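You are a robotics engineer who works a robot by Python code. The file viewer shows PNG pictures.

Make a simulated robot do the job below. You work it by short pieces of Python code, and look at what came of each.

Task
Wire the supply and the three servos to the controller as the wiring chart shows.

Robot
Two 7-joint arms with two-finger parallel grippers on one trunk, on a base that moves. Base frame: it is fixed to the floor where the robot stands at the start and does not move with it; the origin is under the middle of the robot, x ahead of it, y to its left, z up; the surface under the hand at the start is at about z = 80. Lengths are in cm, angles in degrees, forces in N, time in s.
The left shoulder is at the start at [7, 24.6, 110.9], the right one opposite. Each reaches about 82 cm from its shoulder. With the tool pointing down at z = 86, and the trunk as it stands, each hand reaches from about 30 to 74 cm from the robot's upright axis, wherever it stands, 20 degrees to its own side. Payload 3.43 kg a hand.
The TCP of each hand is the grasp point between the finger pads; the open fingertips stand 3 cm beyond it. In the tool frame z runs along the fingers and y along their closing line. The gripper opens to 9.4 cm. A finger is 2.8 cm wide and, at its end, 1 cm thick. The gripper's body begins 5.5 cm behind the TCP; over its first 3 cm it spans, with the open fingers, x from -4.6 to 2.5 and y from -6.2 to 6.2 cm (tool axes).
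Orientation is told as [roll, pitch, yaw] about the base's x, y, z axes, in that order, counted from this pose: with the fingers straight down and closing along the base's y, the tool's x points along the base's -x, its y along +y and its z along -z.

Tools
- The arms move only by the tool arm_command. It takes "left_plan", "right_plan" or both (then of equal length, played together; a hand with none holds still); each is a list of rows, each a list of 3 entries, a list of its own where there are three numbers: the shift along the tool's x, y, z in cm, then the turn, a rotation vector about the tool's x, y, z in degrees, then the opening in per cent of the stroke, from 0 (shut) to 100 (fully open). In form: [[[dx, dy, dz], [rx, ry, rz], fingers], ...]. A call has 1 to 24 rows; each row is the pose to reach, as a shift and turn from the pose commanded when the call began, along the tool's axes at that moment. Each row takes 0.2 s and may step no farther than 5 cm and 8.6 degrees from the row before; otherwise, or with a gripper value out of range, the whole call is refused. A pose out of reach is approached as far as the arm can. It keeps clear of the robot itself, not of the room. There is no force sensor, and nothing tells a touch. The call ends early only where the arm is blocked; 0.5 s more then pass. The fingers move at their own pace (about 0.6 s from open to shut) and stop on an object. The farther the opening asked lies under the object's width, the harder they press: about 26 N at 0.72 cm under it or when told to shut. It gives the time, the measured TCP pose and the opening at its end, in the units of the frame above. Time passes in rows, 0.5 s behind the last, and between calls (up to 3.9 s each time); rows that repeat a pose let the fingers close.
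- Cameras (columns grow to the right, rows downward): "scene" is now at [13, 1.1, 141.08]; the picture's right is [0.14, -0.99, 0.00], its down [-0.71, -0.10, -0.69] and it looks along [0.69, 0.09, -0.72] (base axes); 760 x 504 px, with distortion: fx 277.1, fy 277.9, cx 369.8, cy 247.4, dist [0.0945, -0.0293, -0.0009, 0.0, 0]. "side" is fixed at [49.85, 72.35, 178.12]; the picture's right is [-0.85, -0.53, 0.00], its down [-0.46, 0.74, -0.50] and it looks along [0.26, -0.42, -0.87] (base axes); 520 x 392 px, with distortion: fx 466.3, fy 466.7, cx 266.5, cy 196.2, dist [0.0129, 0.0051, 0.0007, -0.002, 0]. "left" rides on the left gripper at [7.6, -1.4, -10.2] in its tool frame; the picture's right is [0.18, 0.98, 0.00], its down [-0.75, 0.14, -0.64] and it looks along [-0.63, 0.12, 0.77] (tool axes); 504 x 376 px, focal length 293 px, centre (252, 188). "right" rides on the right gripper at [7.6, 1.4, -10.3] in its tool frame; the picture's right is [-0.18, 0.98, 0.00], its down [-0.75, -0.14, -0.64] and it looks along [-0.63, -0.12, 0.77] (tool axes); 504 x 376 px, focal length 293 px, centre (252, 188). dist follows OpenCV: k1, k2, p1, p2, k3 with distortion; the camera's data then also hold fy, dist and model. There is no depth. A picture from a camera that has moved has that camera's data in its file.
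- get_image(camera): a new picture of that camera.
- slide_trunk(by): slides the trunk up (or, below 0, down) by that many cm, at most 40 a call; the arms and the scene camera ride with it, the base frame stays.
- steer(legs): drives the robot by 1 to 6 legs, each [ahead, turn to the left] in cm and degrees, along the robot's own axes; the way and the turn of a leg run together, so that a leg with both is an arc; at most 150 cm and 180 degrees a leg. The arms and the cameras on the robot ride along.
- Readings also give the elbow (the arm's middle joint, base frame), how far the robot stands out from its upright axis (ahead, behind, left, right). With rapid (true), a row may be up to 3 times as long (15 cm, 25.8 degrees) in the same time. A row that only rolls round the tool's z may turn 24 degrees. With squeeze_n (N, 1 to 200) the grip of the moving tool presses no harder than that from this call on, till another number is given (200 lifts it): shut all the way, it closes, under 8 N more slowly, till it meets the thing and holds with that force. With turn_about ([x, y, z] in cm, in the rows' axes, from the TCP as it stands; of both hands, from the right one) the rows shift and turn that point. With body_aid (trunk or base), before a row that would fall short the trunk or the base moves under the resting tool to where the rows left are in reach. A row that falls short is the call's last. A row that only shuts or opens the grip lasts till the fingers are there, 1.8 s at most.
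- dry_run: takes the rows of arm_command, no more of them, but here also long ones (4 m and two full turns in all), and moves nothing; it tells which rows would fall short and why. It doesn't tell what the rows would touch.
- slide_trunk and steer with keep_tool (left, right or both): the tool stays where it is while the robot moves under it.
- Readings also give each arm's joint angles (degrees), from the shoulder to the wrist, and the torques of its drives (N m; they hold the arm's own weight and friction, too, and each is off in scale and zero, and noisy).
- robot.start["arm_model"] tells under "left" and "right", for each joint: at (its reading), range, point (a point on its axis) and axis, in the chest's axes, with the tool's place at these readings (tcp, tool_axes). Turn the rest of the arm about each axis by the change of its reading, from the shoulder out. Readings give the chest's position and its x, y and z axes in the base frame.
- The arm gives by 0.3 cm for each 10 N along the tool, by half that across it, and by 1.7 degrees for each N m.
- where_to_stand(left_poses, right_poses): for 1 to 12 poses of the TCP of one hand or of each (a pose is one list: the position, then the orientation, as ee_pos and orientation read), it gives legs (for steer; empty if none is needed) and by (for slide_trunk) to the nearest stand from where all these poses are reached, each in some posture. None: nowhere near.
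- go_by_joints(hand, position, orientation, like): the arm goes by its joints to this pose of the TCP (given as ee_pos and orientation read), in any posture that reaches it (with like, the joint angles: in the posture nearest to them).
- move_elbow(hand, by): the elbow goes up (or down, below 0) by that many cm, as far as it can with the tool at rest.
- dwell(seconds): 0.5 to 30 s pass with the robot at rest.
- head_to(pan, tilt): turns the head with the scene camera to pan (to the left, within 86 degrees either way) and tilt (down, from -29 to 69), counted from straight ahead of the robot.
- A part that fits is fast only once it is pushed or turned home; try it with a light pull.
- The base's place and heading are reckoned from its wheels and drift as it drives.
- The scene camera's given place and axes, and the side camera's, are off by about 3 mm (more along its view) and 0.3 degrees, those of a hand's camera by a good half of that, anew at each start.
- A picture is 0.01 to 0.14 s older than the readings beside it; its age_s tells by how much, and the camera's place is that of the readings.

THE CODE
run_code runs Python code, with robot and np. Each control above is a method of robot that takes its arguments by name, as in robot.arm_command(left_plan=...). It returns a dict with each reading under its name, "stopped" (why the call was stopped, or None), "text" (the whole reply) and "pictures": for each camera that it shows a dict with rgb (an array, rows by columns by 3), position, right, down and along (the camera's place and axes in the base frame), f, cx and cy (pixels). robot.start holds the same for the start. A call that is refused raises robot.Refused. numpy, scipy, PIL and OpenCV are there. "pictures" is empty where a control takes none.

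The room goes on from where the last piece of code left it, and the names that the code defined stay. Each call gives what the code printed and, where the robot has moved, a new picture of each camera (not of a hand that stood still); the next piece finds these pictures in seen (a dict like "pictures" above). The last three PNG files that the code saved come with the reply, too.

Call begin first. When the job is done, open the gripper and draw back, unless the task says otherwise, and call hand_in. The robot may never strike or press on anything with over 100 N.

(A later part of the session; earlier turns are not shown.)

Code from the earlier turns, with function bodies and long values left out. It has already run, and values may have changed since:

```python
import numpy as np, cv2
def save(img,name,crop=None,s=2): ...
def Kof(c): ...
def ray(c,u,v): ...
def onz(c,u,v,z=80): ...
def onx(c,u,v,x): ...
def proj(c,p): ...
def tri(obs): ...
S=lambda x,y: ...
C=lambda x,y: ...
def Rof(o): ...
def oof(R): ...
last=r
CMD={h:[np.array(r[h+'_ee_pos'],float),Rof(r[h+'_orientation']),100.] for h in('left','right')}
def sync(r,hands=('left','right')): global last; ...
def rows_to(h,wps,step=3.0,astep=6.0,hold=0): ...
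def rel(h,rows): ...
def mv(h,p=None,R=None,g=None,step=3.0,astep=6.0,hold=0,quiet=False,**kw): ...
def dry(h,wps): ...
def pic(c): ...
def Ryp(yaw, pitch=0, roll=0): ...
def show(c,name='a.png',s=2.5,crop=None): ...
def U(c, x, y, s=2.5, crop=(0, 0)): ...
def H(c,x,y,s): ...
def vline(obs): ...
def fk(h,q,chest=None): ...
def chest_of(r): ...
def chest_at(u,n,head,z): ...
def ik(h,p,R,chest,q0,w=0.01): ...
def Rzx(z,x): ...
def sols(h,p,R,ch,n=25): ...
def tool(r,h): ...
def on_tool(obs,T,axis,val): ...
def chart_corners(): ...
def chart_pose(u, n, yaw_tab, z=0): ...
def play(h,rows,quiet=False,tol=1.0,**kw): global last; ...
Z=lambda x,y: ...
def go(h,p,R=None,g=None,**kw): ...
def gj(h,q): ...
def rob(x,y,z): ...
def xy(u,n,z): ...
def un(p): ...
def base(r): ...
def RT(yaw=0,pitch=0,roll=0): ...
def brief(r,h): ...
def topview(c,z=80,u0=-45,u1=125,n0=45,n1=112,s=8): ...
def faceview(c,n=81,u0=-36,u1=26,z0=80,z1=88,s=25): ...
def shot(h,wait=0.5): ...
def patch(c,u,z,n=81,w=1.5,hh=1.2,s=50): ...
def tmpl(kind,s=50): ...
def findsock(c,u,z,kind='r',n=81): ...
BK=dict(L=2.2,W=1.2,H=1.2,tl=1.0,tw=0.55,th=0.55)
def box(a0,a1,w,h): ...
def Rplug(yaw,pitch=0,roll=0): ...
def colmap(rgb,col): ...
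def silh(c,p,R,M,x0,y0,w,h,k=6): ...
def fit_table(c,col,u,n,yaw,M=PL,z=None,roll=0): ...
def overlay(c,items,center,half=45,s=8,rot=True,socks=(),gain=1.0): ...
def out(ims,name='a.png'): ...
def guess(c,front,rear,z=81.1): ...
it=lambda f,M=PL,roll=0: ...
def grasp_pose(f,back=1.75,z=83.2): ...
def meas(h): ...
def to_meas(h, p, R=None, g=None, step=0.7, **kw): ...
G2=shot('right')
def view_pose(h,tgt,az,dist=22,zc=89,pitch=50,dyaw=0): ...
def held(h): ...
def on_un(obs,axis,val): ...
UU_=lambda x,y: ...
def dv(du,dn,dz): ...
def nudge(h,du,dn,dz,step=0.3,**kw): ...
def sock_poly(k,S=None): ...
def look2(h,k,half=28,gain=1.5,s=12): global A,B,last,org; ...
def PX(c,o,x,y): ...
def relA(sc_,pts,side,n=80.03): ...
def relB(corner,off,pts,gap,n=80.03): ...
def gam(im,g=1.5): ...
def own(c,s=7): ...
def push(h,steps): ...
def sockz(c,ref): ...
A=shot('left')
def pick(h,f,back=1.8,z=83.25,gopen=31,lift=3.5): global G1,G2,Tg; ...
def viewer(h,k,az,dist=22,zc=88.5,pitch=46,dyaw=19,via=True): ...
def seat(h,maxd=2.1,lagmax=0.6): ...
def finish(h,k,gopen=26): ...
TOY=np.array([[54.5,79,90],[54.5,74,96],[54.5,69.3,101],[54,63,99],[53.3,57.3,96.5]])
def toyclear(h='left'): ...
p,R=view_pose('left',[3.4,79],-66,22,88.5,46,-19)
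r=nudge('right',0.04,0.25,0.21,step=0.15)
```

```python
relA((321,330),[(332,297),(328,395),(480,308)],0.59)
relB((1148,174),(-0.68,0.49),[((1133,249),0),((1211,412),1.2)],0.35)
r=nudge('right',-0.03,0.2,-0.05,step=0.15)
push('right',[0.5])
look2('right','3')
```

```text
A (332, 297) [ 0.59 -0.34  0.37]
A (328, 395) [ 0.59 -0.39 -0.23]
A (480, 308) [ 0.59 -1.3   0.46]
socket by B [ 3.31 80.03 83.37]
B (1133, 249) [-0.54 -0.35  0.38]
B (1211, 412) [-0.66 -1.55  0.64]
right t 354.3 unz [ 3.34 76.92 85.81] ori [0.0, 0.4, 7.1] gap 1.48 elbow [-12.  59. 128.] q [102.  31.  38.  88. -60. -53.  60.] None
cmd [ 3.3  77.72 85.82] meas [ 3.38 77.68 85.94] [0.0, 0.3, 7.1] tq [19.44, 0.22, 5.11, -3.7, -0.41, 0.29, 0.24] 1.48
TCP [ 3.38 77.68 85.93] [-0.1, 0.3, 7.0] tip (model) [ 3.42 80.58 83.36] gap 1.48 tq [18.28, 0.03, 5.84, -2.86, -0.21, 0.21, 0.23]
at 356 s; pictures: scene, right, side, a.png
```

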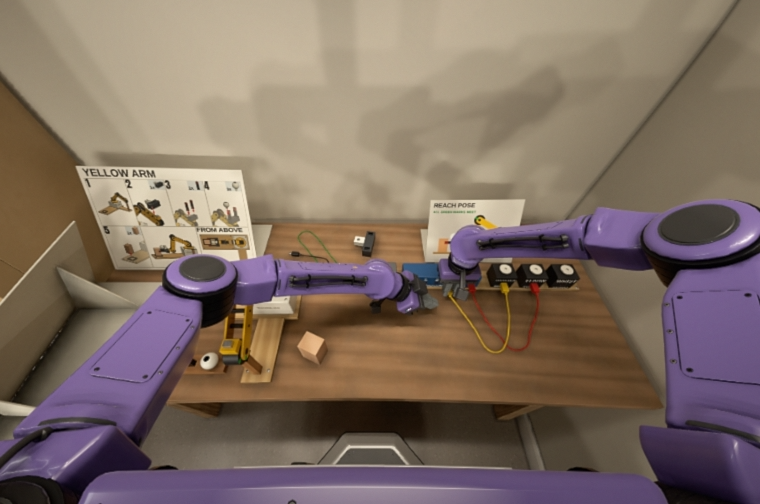

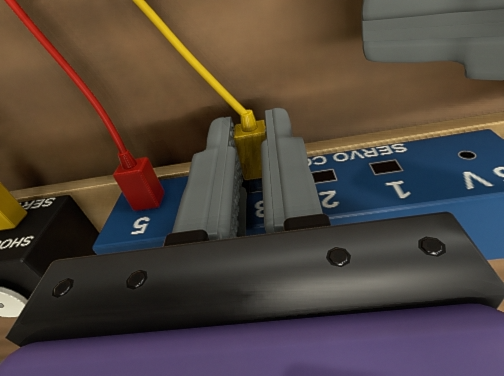

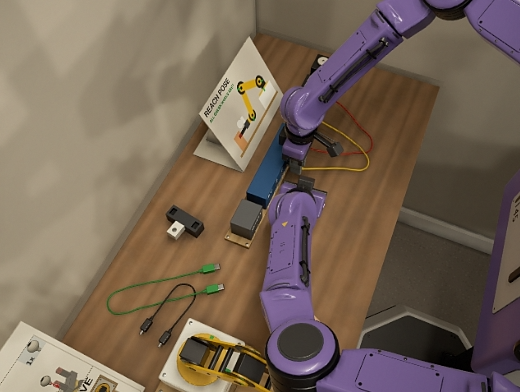

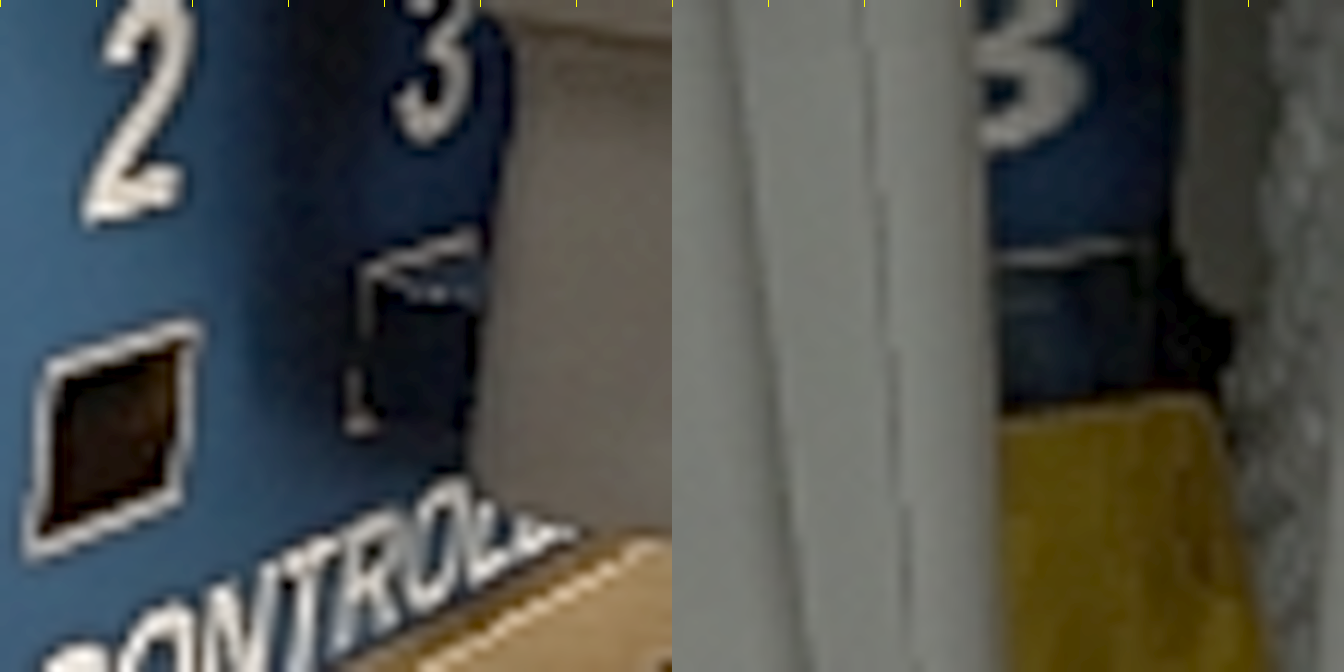

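```python
seat('right',lagmax=0.65)
look2('right','3')
```

```text
cmd [ 3.3  78.02 85.82] meas [ 3.29 77.78 85.88] [0.0, 0.4, 7.2] tq [18.26, -0.2, 6.24, -4.14, -0.22, 0.36, 0.29] 1.48
cmd [ 3.3  78.32 85.82] meas [ 3.43 78.04 85.85] [-0.1, 0.5, 7.2] tq [19.29, -0.58, 6.31, -4.82, -0.53, 0.41, 0.29] 1.48
cmd [ 3.3  78.62 85.82] meas [ 3.35 78.11 85.94] [-0.2, 0.7, 7.2] tq [20.58, -0.34, 6.87, -6.22, -0.86, 0.77, 0.22] 1.48
cmd [ 3.3  78.92 85.82] meas [ 3.31 78.39 85.97] [-0.2, 0.7, 7.2] tq [21.49, 0.01, 6.25, -5.38, -0.84, 1.01, 0.3] 1.48
cmd [ 3.3  79.22 85.82] meas [ 3.37 78.56 85.99] [-0.2, 0.7, 7.2] tq [21.01, -0.13, 6.97, -6.7, -0.92, 1.04, 0.22] 1.48
cmd [ 3.3  79.52 85.82] meas [ 3.36 78.58 86.  ] [-0.1, 1.1, 7.3] tq [23.93, 0.51, 8.04, -8.82, -1.57, 1.86, 0.3] 1.48
TCP [ 3.36 78.59 86.01] [-0.1, 1.1, 7.3] tip (model) [ 3.41 81.45 83.4 ] gap 1.48 tq [24.37, 0.71, 8.77, -9.53, -1.65, 1.89, 0.29]
at 362 s; pictures: scene, right, side, a.png
```

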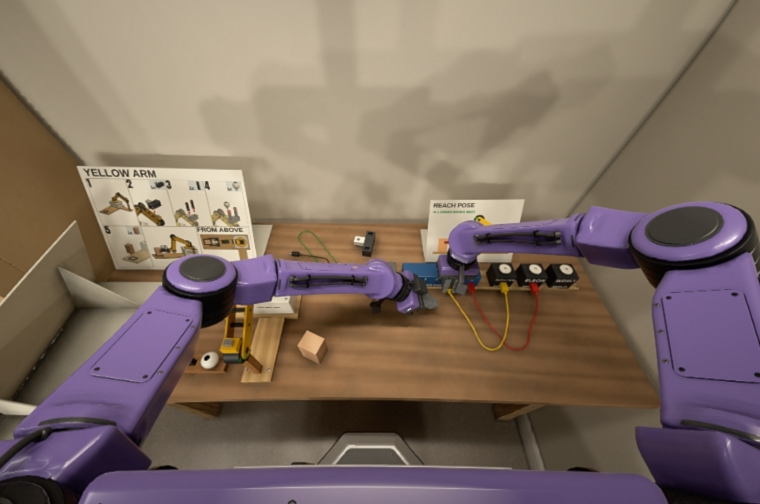

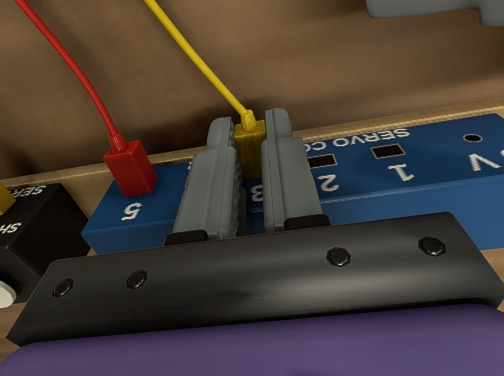

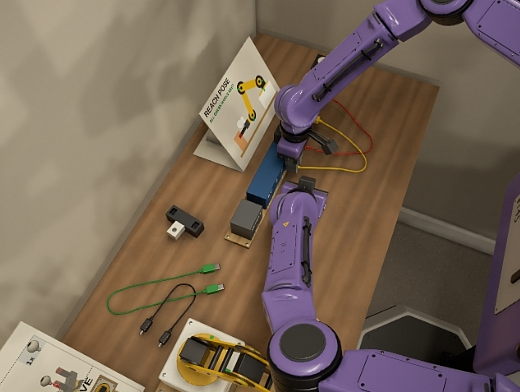

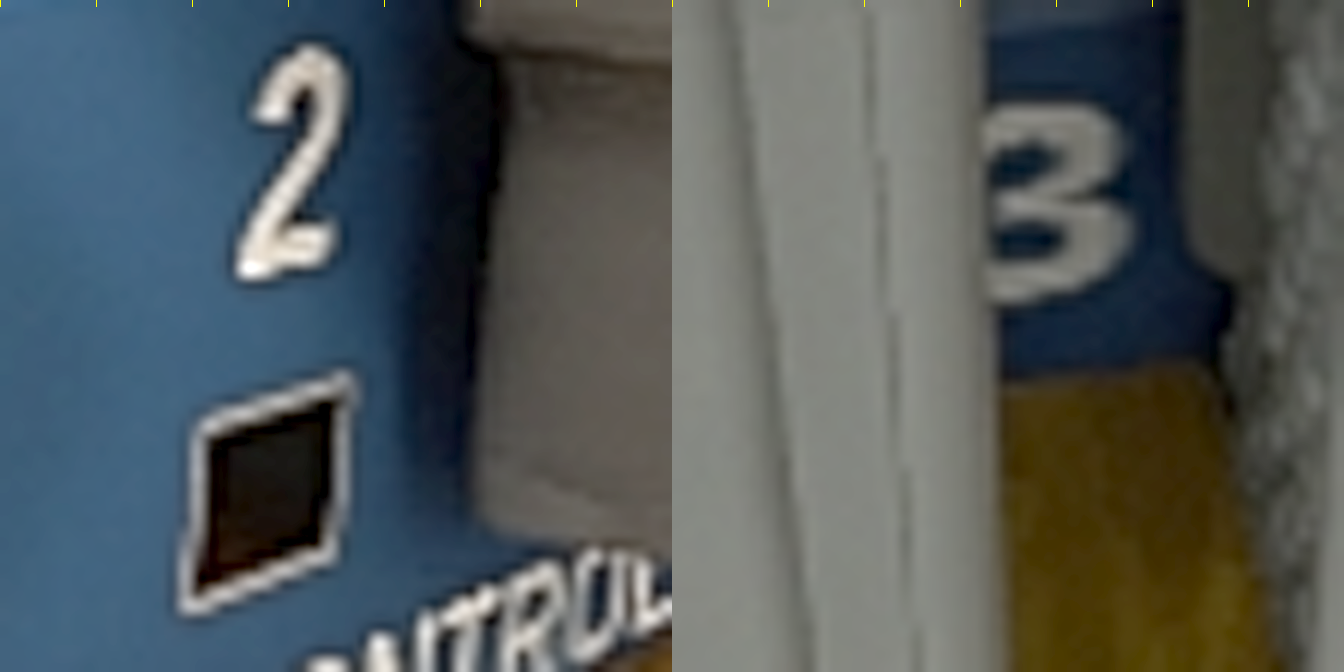

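```python
finish('right','3')
r=go('left',CMD['left'][0]+dv(3,-1,8))
r=go('left',xy(30,72,108),RT(-30,15))
r=go('left',xy(38,78,112),RT(0,0))
r=go('right',xy(-8,73,104),RT(0,0))
r=robot.steer(legs=[[8,0]]);sync(r);print(base(r),r['stopped'],r['stands out'],toyclear())
```

```text
cmd [ 3.3  78.27 85.82] meas [ 3.37 78.53 85.96] [0.0, -0.1, 7.1] tq [15.19, -0.09, 4.28, 0.36, 0.74, -0.37, 0.32] 1.48
cmd [ 3.3  79.17 85.82] meas [ 3.37 78.56 85.99] [0.0, 0.7, 7.2] tq [20.93, -0.18, 6.37, -5.99, -0.81, 0.75, 0.35] 1.48
cmd [ 3.3  78.52 85.82] meas [ 3.37 78.54 85.97] [0.0, 0.2, 7.2] tq [17.47, 1.01, 5.26, -2.23, 0.09, -0.12, 0.28] 1.48
right t 370.4 unz [ 3.38 77.55 91.82] ori [0.0, 0.1, 7.0] gap 2.47 elbow [-14.  57. 131.] q [110.  34.  39.  94. -56. -60.  62.] None
left t 371.9 unz [14.   71.44 94.92] ori [0.2, -46.2, -77.9] gap 0.0 elbow [ 57.  60. 122.] q [ 87.  18.  66.  93. -72. -24. -15.] None
left t 374.7 unz [ 29.97  71.87 108.2 ] ori [-0.1, -15.2, -22.7] gap 0.0 elbow [ 57.  53. 143.] q [136.  19.  46. 113. -51. -52.  56.] None
left t 376.3 unz [ 38.07  78.14 111.94] ori [-0.4, 0.1, 7.0] gap 0.0 elbow [ 58.  54. 143.] q [135.  19.  41.  92. -22. -78.  64.] None
right t 378.0 unz [ -7.9   73.02 104.09] ori [0.0, 0.1, 7.3] gap 2.47 elbow [-23.  45. 135.] q [137.  59.  30. 109. -50. -80.  57.] None
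[25.64 33.25  0.3 ] None [58.2, 27.2, 39.9, 56.6] 17.2
at 380 s; pictures: scene, right, left, side, a.png
```

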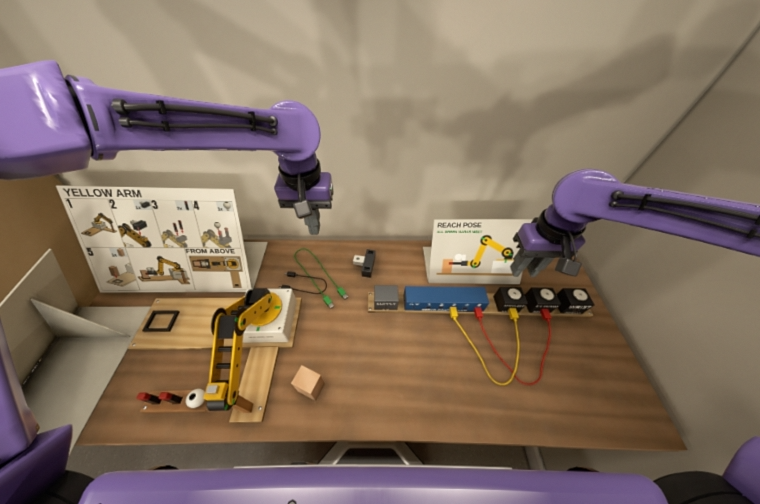

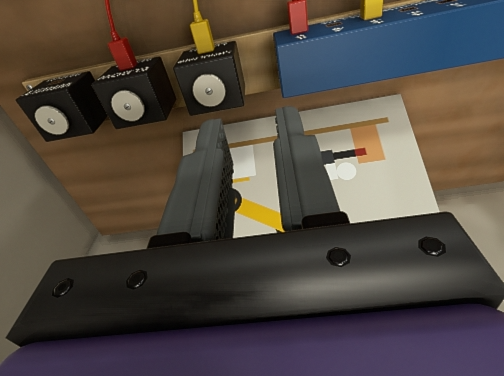

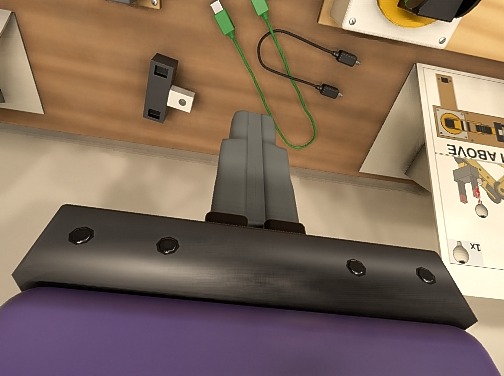

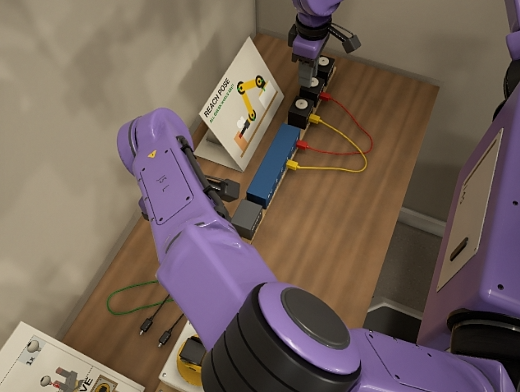

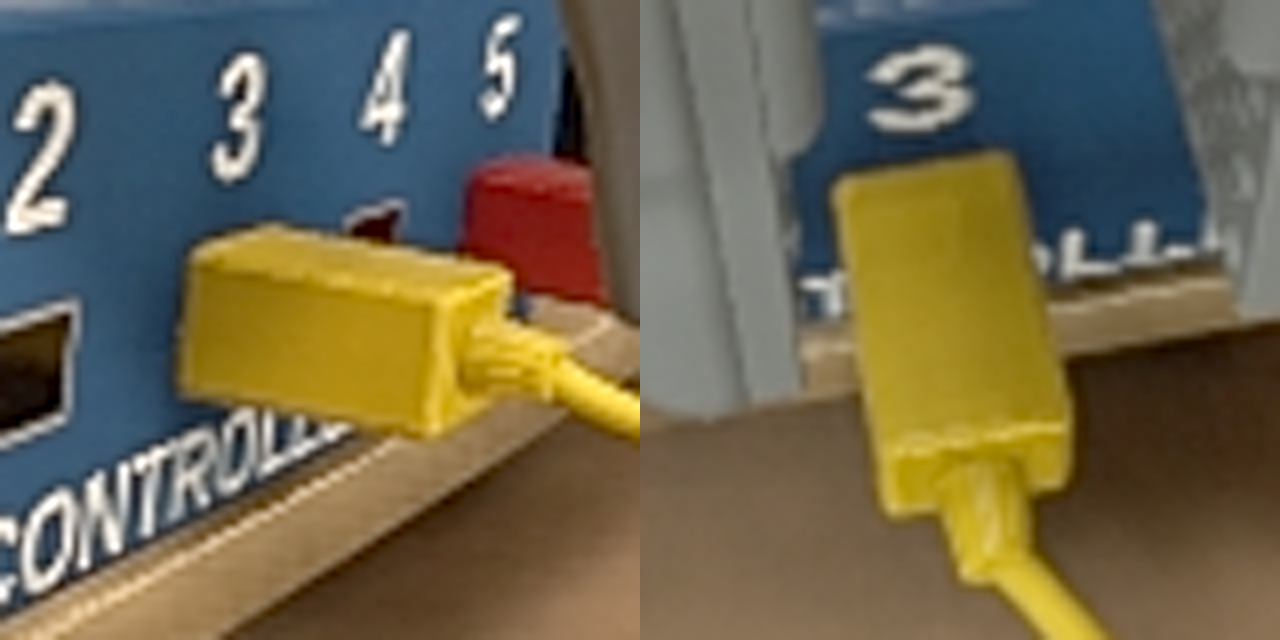

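```python
Ll=seen['left']
print(guess(Ll,(Ll,338,94),(Ll,322,89),81),guess(Ll,(Ll,355,62),(Ll,337,55),81))
r=go('left',xy(44,90,104),RT(50,0),36);print(toyclear())
r=go('left',xy(47,92,96),RT(82,0),36);print(toyclear())
r=go('left',xy(48.5,92.7,90),RT(82,0),36);print(toyclear())
X1=shot('left');show(X1,'a.png')
```

```text
(np.float64(51.81039290782449), np.float64(92.44374795778417), np.float64(83.44455317157609)) (np.float64(52.45609293857687), np.float64(87.79267667193699), np.float64(81.29299341093068))
left t 382.1 unz [ 44.    90.39 103.97] ori [0.2, 0.1, 57.5] gap 3.4 elbow [ 56.  64. 140.] q [128.  14.  25.  84. -18. -64.  96.] None
12.4
left t 383.8 unz [47.01 92.29 95.81] ori [0.3, -0.1, 89.3] gap 3.4 elbow [ 54.  67. 135.] q [117.  10.  18.  75. -13. -56. 116.] None
7.8
left t 385.0 unz [48.59 92.89 89.83] ori [0.3, -0.1, 89.2] gap 3.4 elbow [ 54.  68. 131.] q [108.   9.  16.  68. -13. -52. 112.] None
6.6
at 386 s; pictures: scene, left, side, a.png
```

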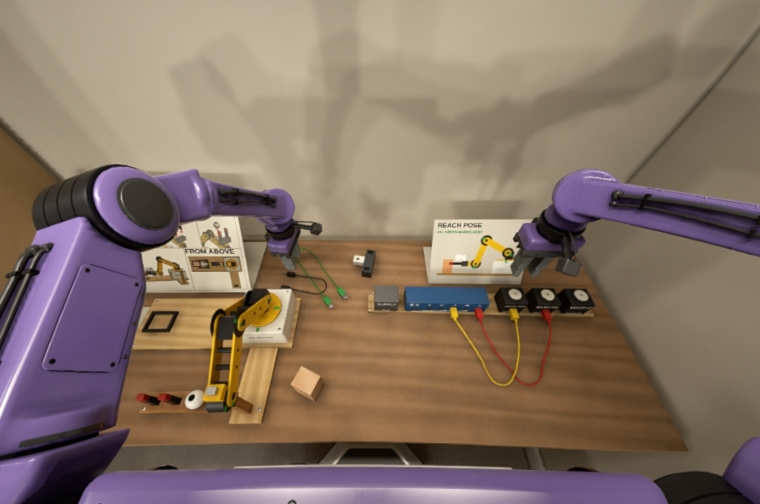

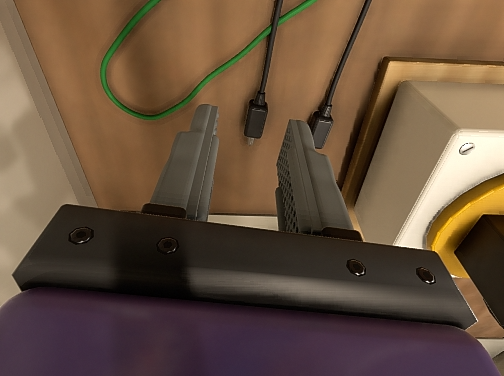

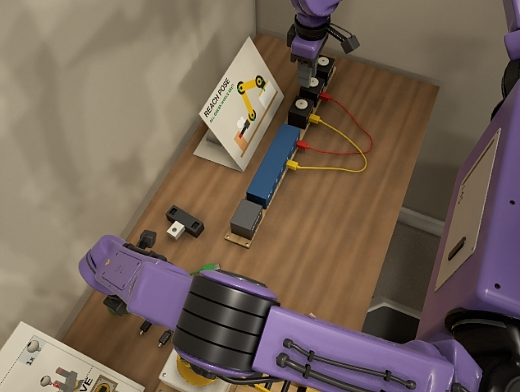

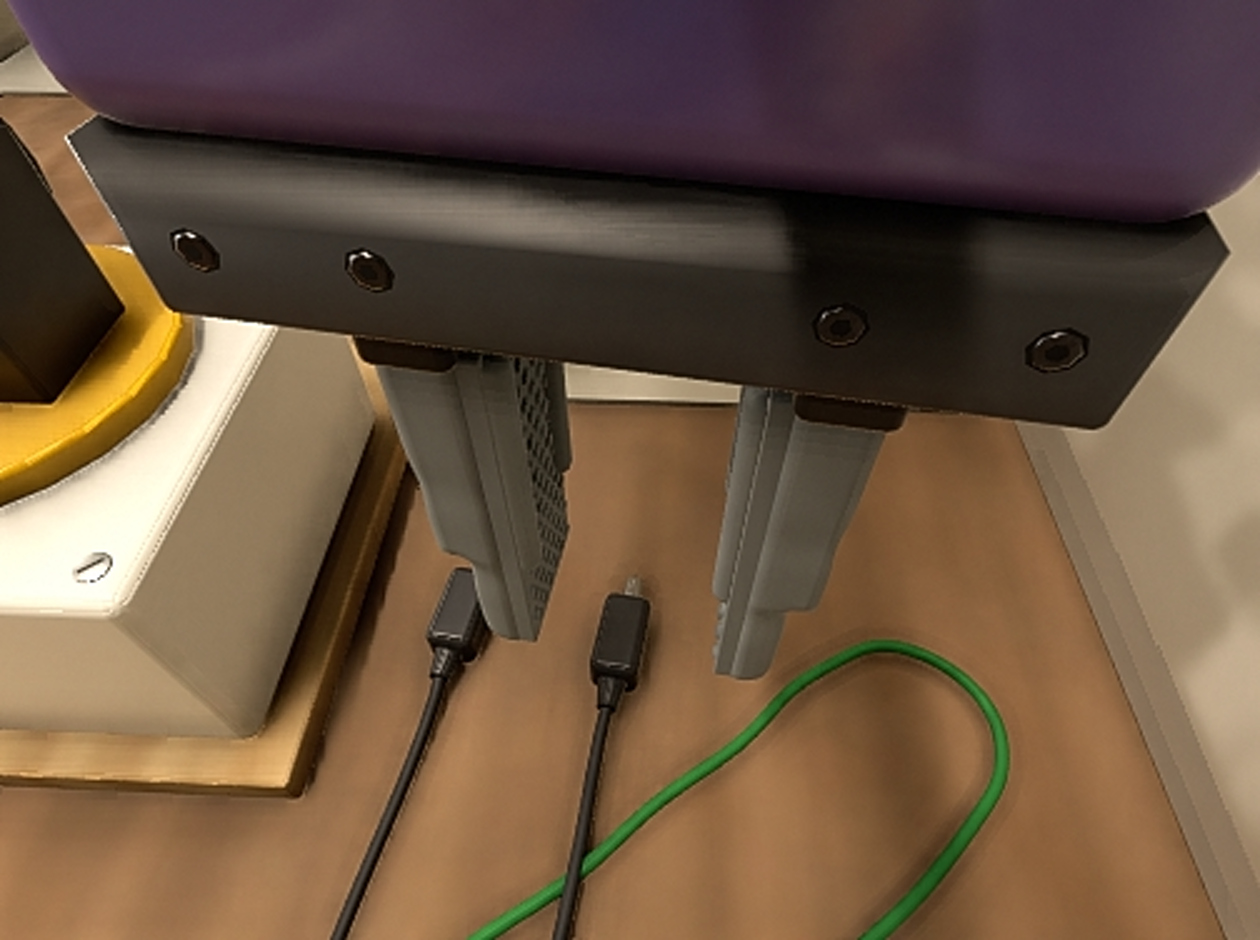

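```python
cr=(205,215)
show(X1,'b.png',10,(205,215,295,300))
g=guess(X1,U(X1,629,597),U(X1,612,673),81.2);print(g)
for p in [(609,595),(650,599),(591,669),(636,677),(634,577)]: print(un(onz(*U(X1,*p),81.2)))
print('box corner',un(onz(*U(X1,113,612),87.5)),un(onz(*U(X1,262,735),81)))
```

```text
(np.float64(51.77268669093626), np.float64(92.66141429797096), np.float64(81.21526135494162))
[51.82 92.07 81.2 ]
[51.73 93.28 81.2 ]
[49.49 91.71 81.2 ]
[49.31 92.95 81.2 ]
[52.46 92.78 81.2 ]
box corner [47.4  82.88 87.5 ] [47.41 83.25 81.  ]
at 386 s; pictures: b.png
```

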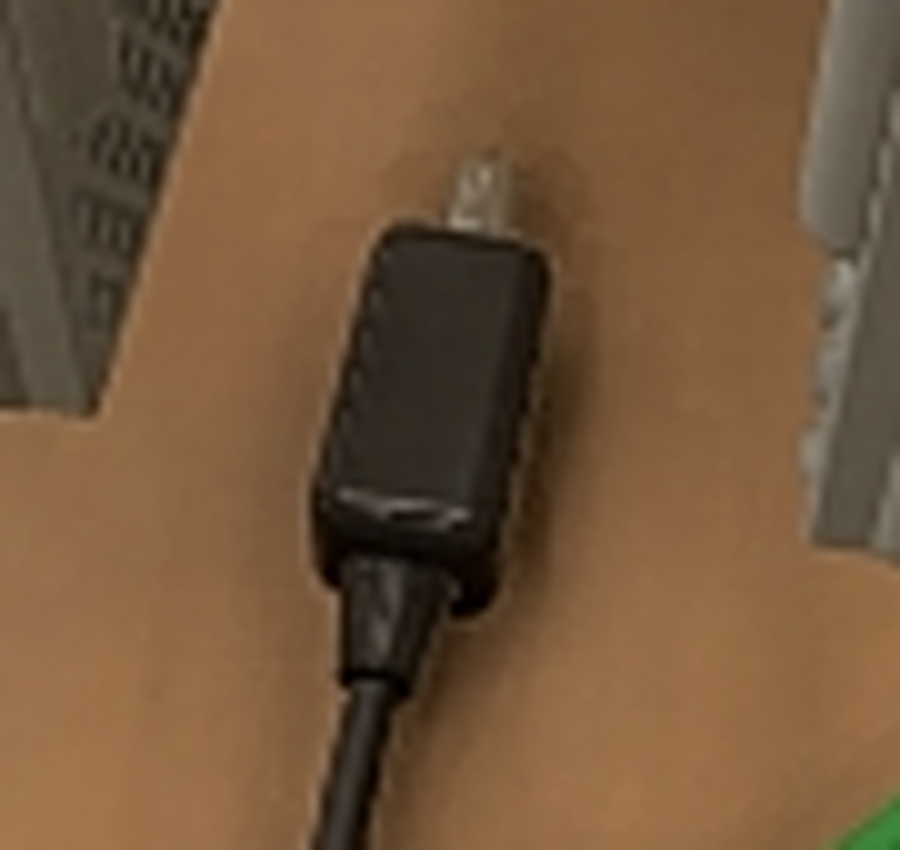

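```python
BK.update(L=2.4,W=1.3,H=1.3,tl=1.0,tw=0.5,th=0.5)
fa=np.array([g[0],g[1],80.65,g[2]])
print(dry('left',[(*grasp_pose(fa,1.8,83.25),None)])['text'])
p,R=grasp_pose(fa,1.8,83.25)
r=go('left',p+[0,0,3],R,28,step=1.5);print(toyclear())
assert toyclear()>3.5
pick('left',fa,gopen=28,lift=4)
print(toyclear())
show(G2,'a.png')
```

```text
every row is in reach
left t 386.7 unz [50.15 92.68 86.08] ori [0.3, -0.1, 88.7] gap 2.58 elbow [ 55.  69. 128.] q [102.  10.  16.  64. -14. -49. 108.] None
5.9
left t 387.4 unz [50.06 92.62 85.53] ori [0.3, -0.1, 88.7] gap 2.58 elbow [ 54.  69. 128.] q [102.  10.  16.  63. -14. -49. 108.] None
left t 388.3 unz [50.12 92.37 84.09] ori [-0.1, -0.3, 88.8] gap 2.58 elbow [ 54.  69. 127.] q [100.  10.  16.  63. -15. -47. 108.] None
left t 389.2 unz [49.87 92.5  83.12] ori [-0.1, -0.2, 88.8] gap 2.58 elbow [ 54.  69. 126.] q [ 98.   9.  16.  61. -14. -47. 107.] None
left t 390.3 unz [49.97 92.37 83.15] ori [-0.1, -0.2, 88.8] gap 1.3 elbow [ 54.  69. 126.] q [ 98.   9.  16.  61. -14. -46. 107.] None
left t 391.6 unz [49.91 92.4  87.18] ori [-0.1, -0.1, 88.6] gap 1.3 elbow [ 55.  68. 130.] q [105.  11.  16.  68. -16. -48. 110.] None
plug in tool [-1.82 -0.01  2.51]
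5.6
at 392 s; pictures: scene, left, side, a.png
```

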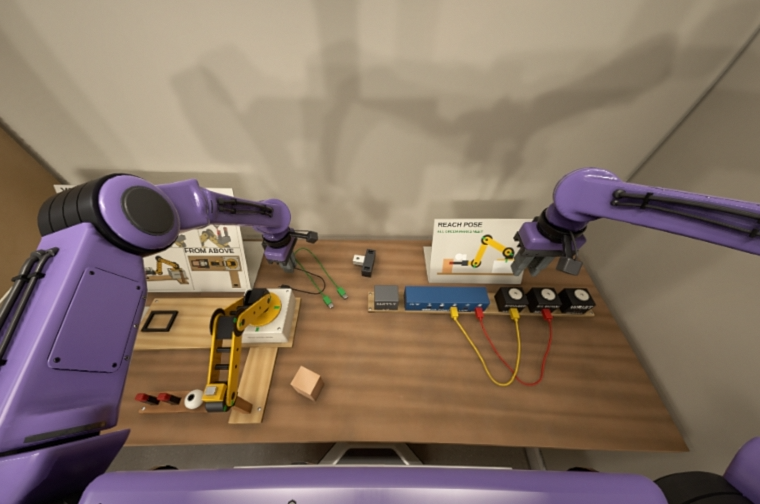

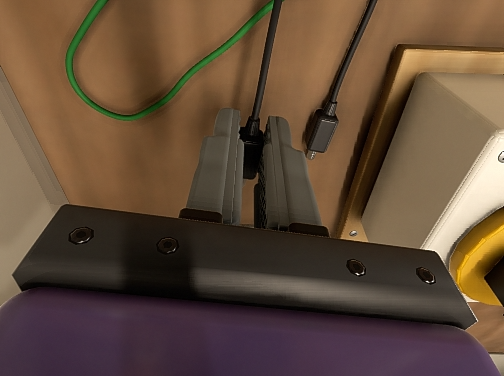

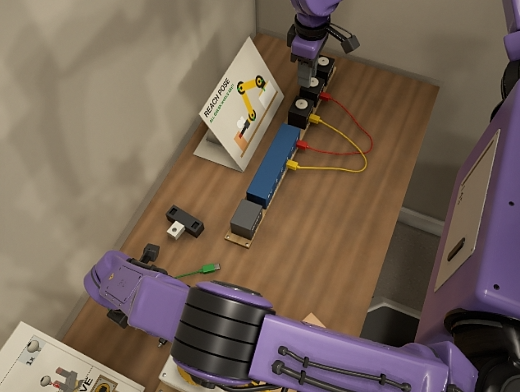

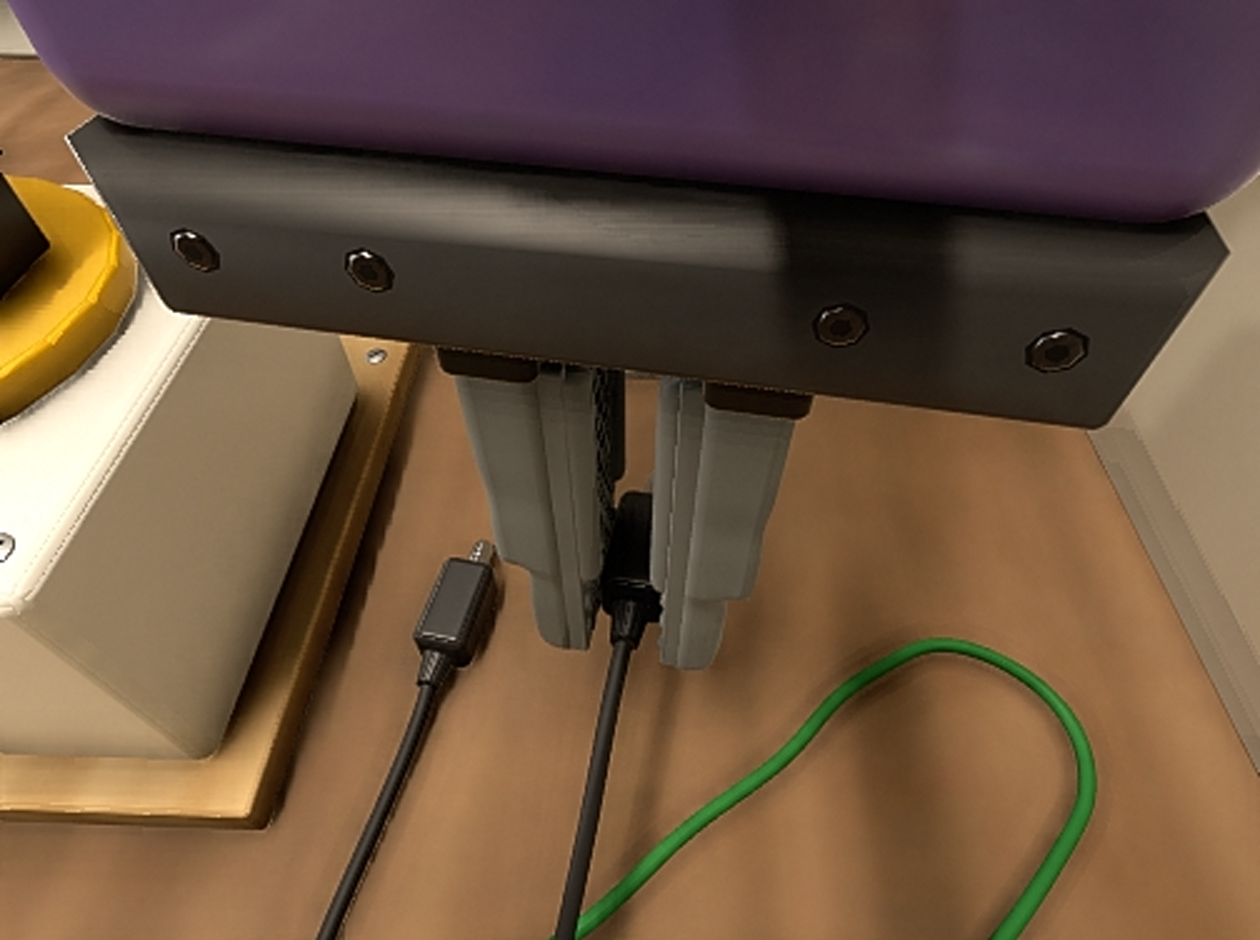

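```python
for (u,n,z,yaw) in [(45,94,93,30),(37,91,93,-60),(33,83,91,-130),(31,76.5,86,-145)]:
    r=go('left',xy(u,n,z),RT(yaw,0),step=1.5,astep=6);print(toyclear())
X=shot('left');show(X,'a.png')
r=robot.head_to(pan=10,tilt=52);s6=pic('scene');save(s6['rgb'],'b.png',(300,220,480,360),6)
```

```text
left t 394.3 unz [45.01 94.23 92.73] ori [0.5, 0.2, 37.5] gap 1.31 elbow [ 55.  69. 131.] q [107.  12.  29.  65. -24. -62.  72.] None
9.7
left t 397.9 unz [37.05 91.26 92.88] ori [0.0, 0.4, -52.8] gap 1.31 elbow [ 55.  69. 129.] q [101.  13.  46.  71. -44. -67.   2.] None
13.0
left t 400.7 unz [32.99 83.3  90.77] ori [-0.2, 0.2, -122.6] gap 1.31 elbow [ 57.  69. 128.] q [ 98.  18.  53.  88. -61. -66. -48.] None
11.4
left t 402.4 unz [31.01 76.7  85.86] ori [-0.3, 0.4, -137.6] gap 1.31 elbow [ 56.  69. 126.] q [ 95.  15.  50.  96. -73. -60. -50.] None
8.6
at 404 s; pictures: scene, left, side, a.png, b.png
```

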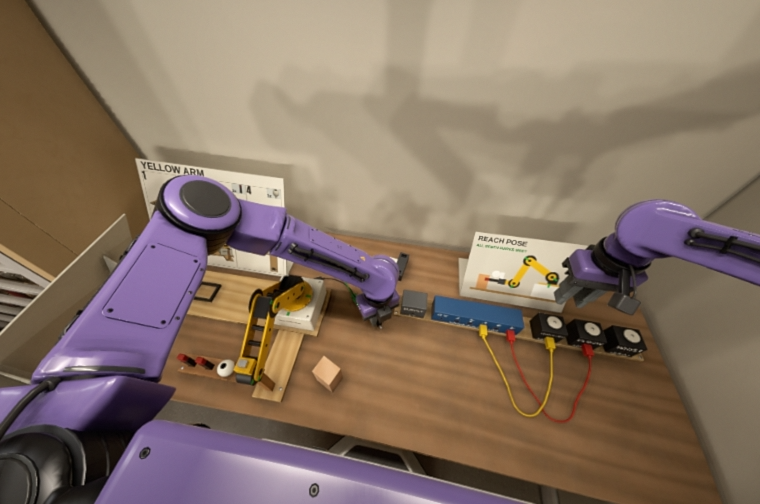

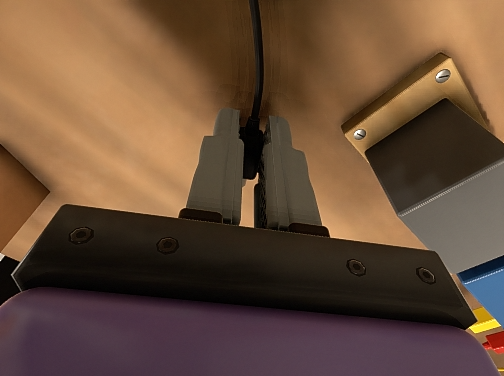

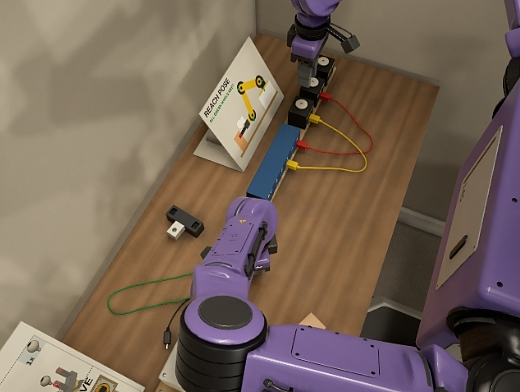

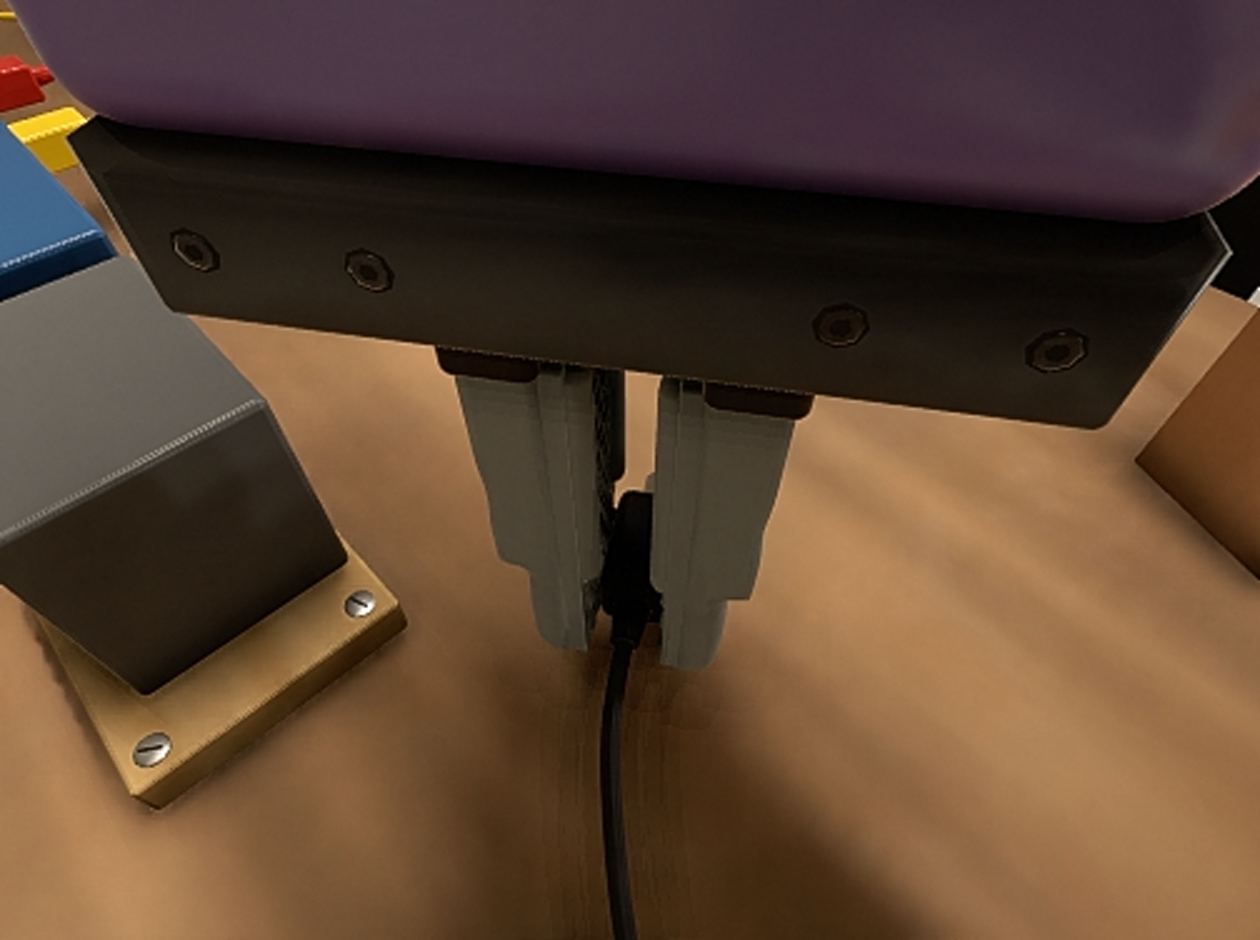

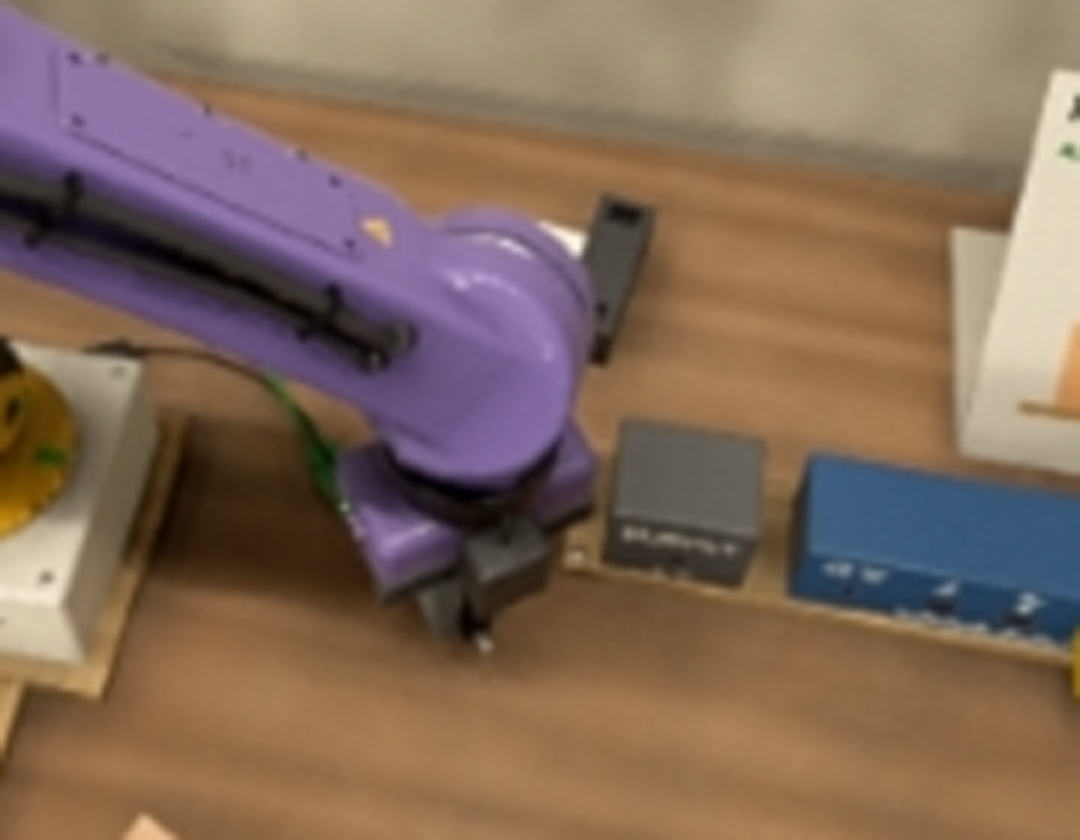

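```python
r=to_meas('left',xy(31,76.3,83.25),None,step=0.7)
r=mv('left',None,None,32,hold=3)
r=go('left',xy(31,76.5,90),step=1.5)
r=go('left',xy(35,83,93),RT(-145,0),100);print(toyclear())
X1=shot('left');show(X1,'a.png')
```

```text
left t 405.4 unz [31.12 76.37 83.36] ori [-0.3, 0.4, -137.6] gap 1.3 elbow [ 55.  69. 124.] q [ 92.  14.  49.  94. -76. -58. -50.] None
left t 406.5 unz [31.11 76.38 83.35] ori [-0.3, 0.4, -137.5] gap 3.0 elbow [ 55.  69. 124.] q [ 92.  14.  49.  94. -76. -58. -50.] None
left t 408.0 unz [31.03 76.74 89.94] ori [-0.3, 0.4, -137.5] gap 3.0 elbow [ 57.  68. 128.] q [ 99.  18.  53. 101. -70. -65. -49.] None
left t 409.2 unz [34.91 83.39 92.88] ori [-0.4, -0.2, -137.6] gap 9.38 elbow [ 59.  68. 129.] q [101.  22.  54.  92. -60. -70. -63.] None
11.5
at 410 s; pictures: scene, left, side, a.png
```

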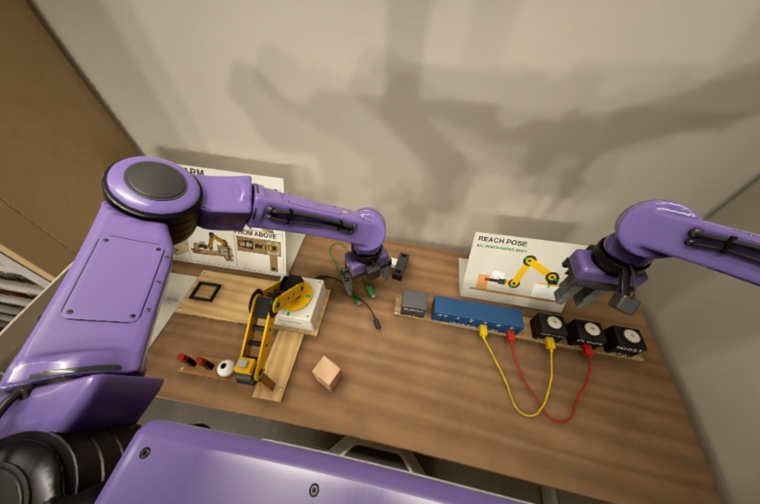

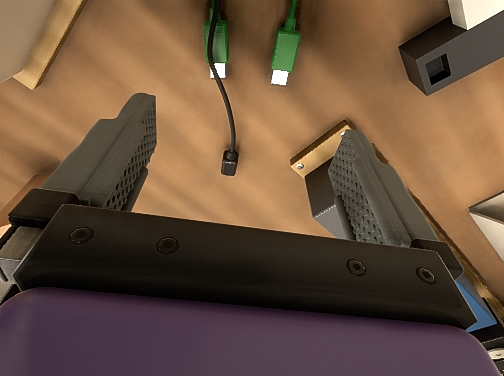

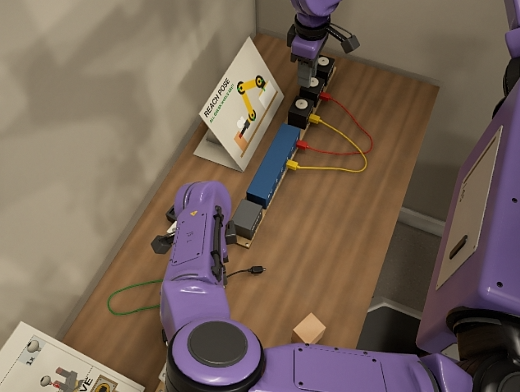

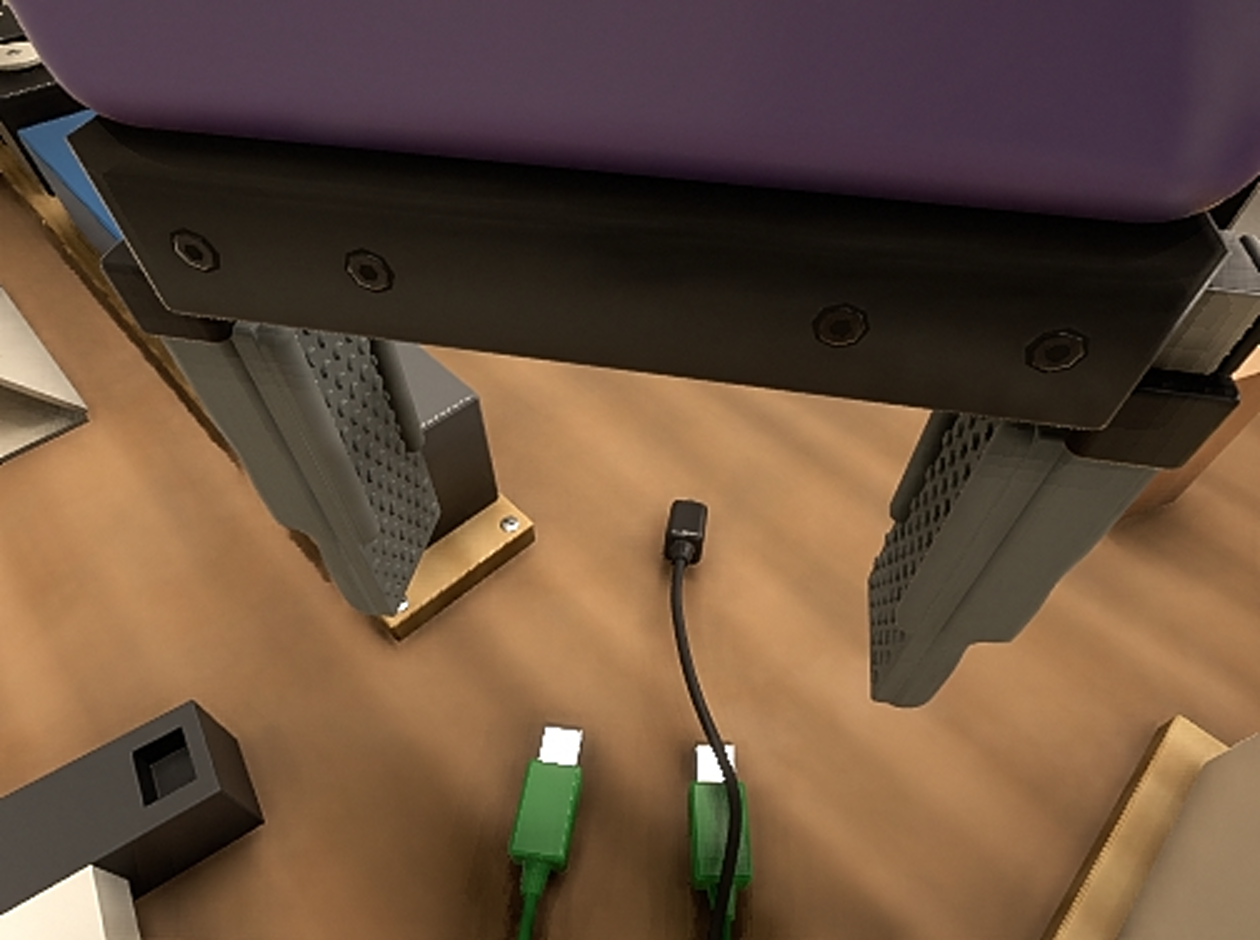

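```python
r=go('left',xy(40.5,90,92),RT(-145,0),100);print(toyclear())
X2=shot('left');show(X2,'a.png',3)
```

```text
left t 410.8 unz [40.46 90.11 91.86] ori [-0.5, -0.2, -137.6] gap 9.38 elbow [ 60.  68. 126.] q [ 95.  24.  57.  75. -56. -73. -79.] None
9.5
at 411 s; pictures: scene, left, side, a.png
```

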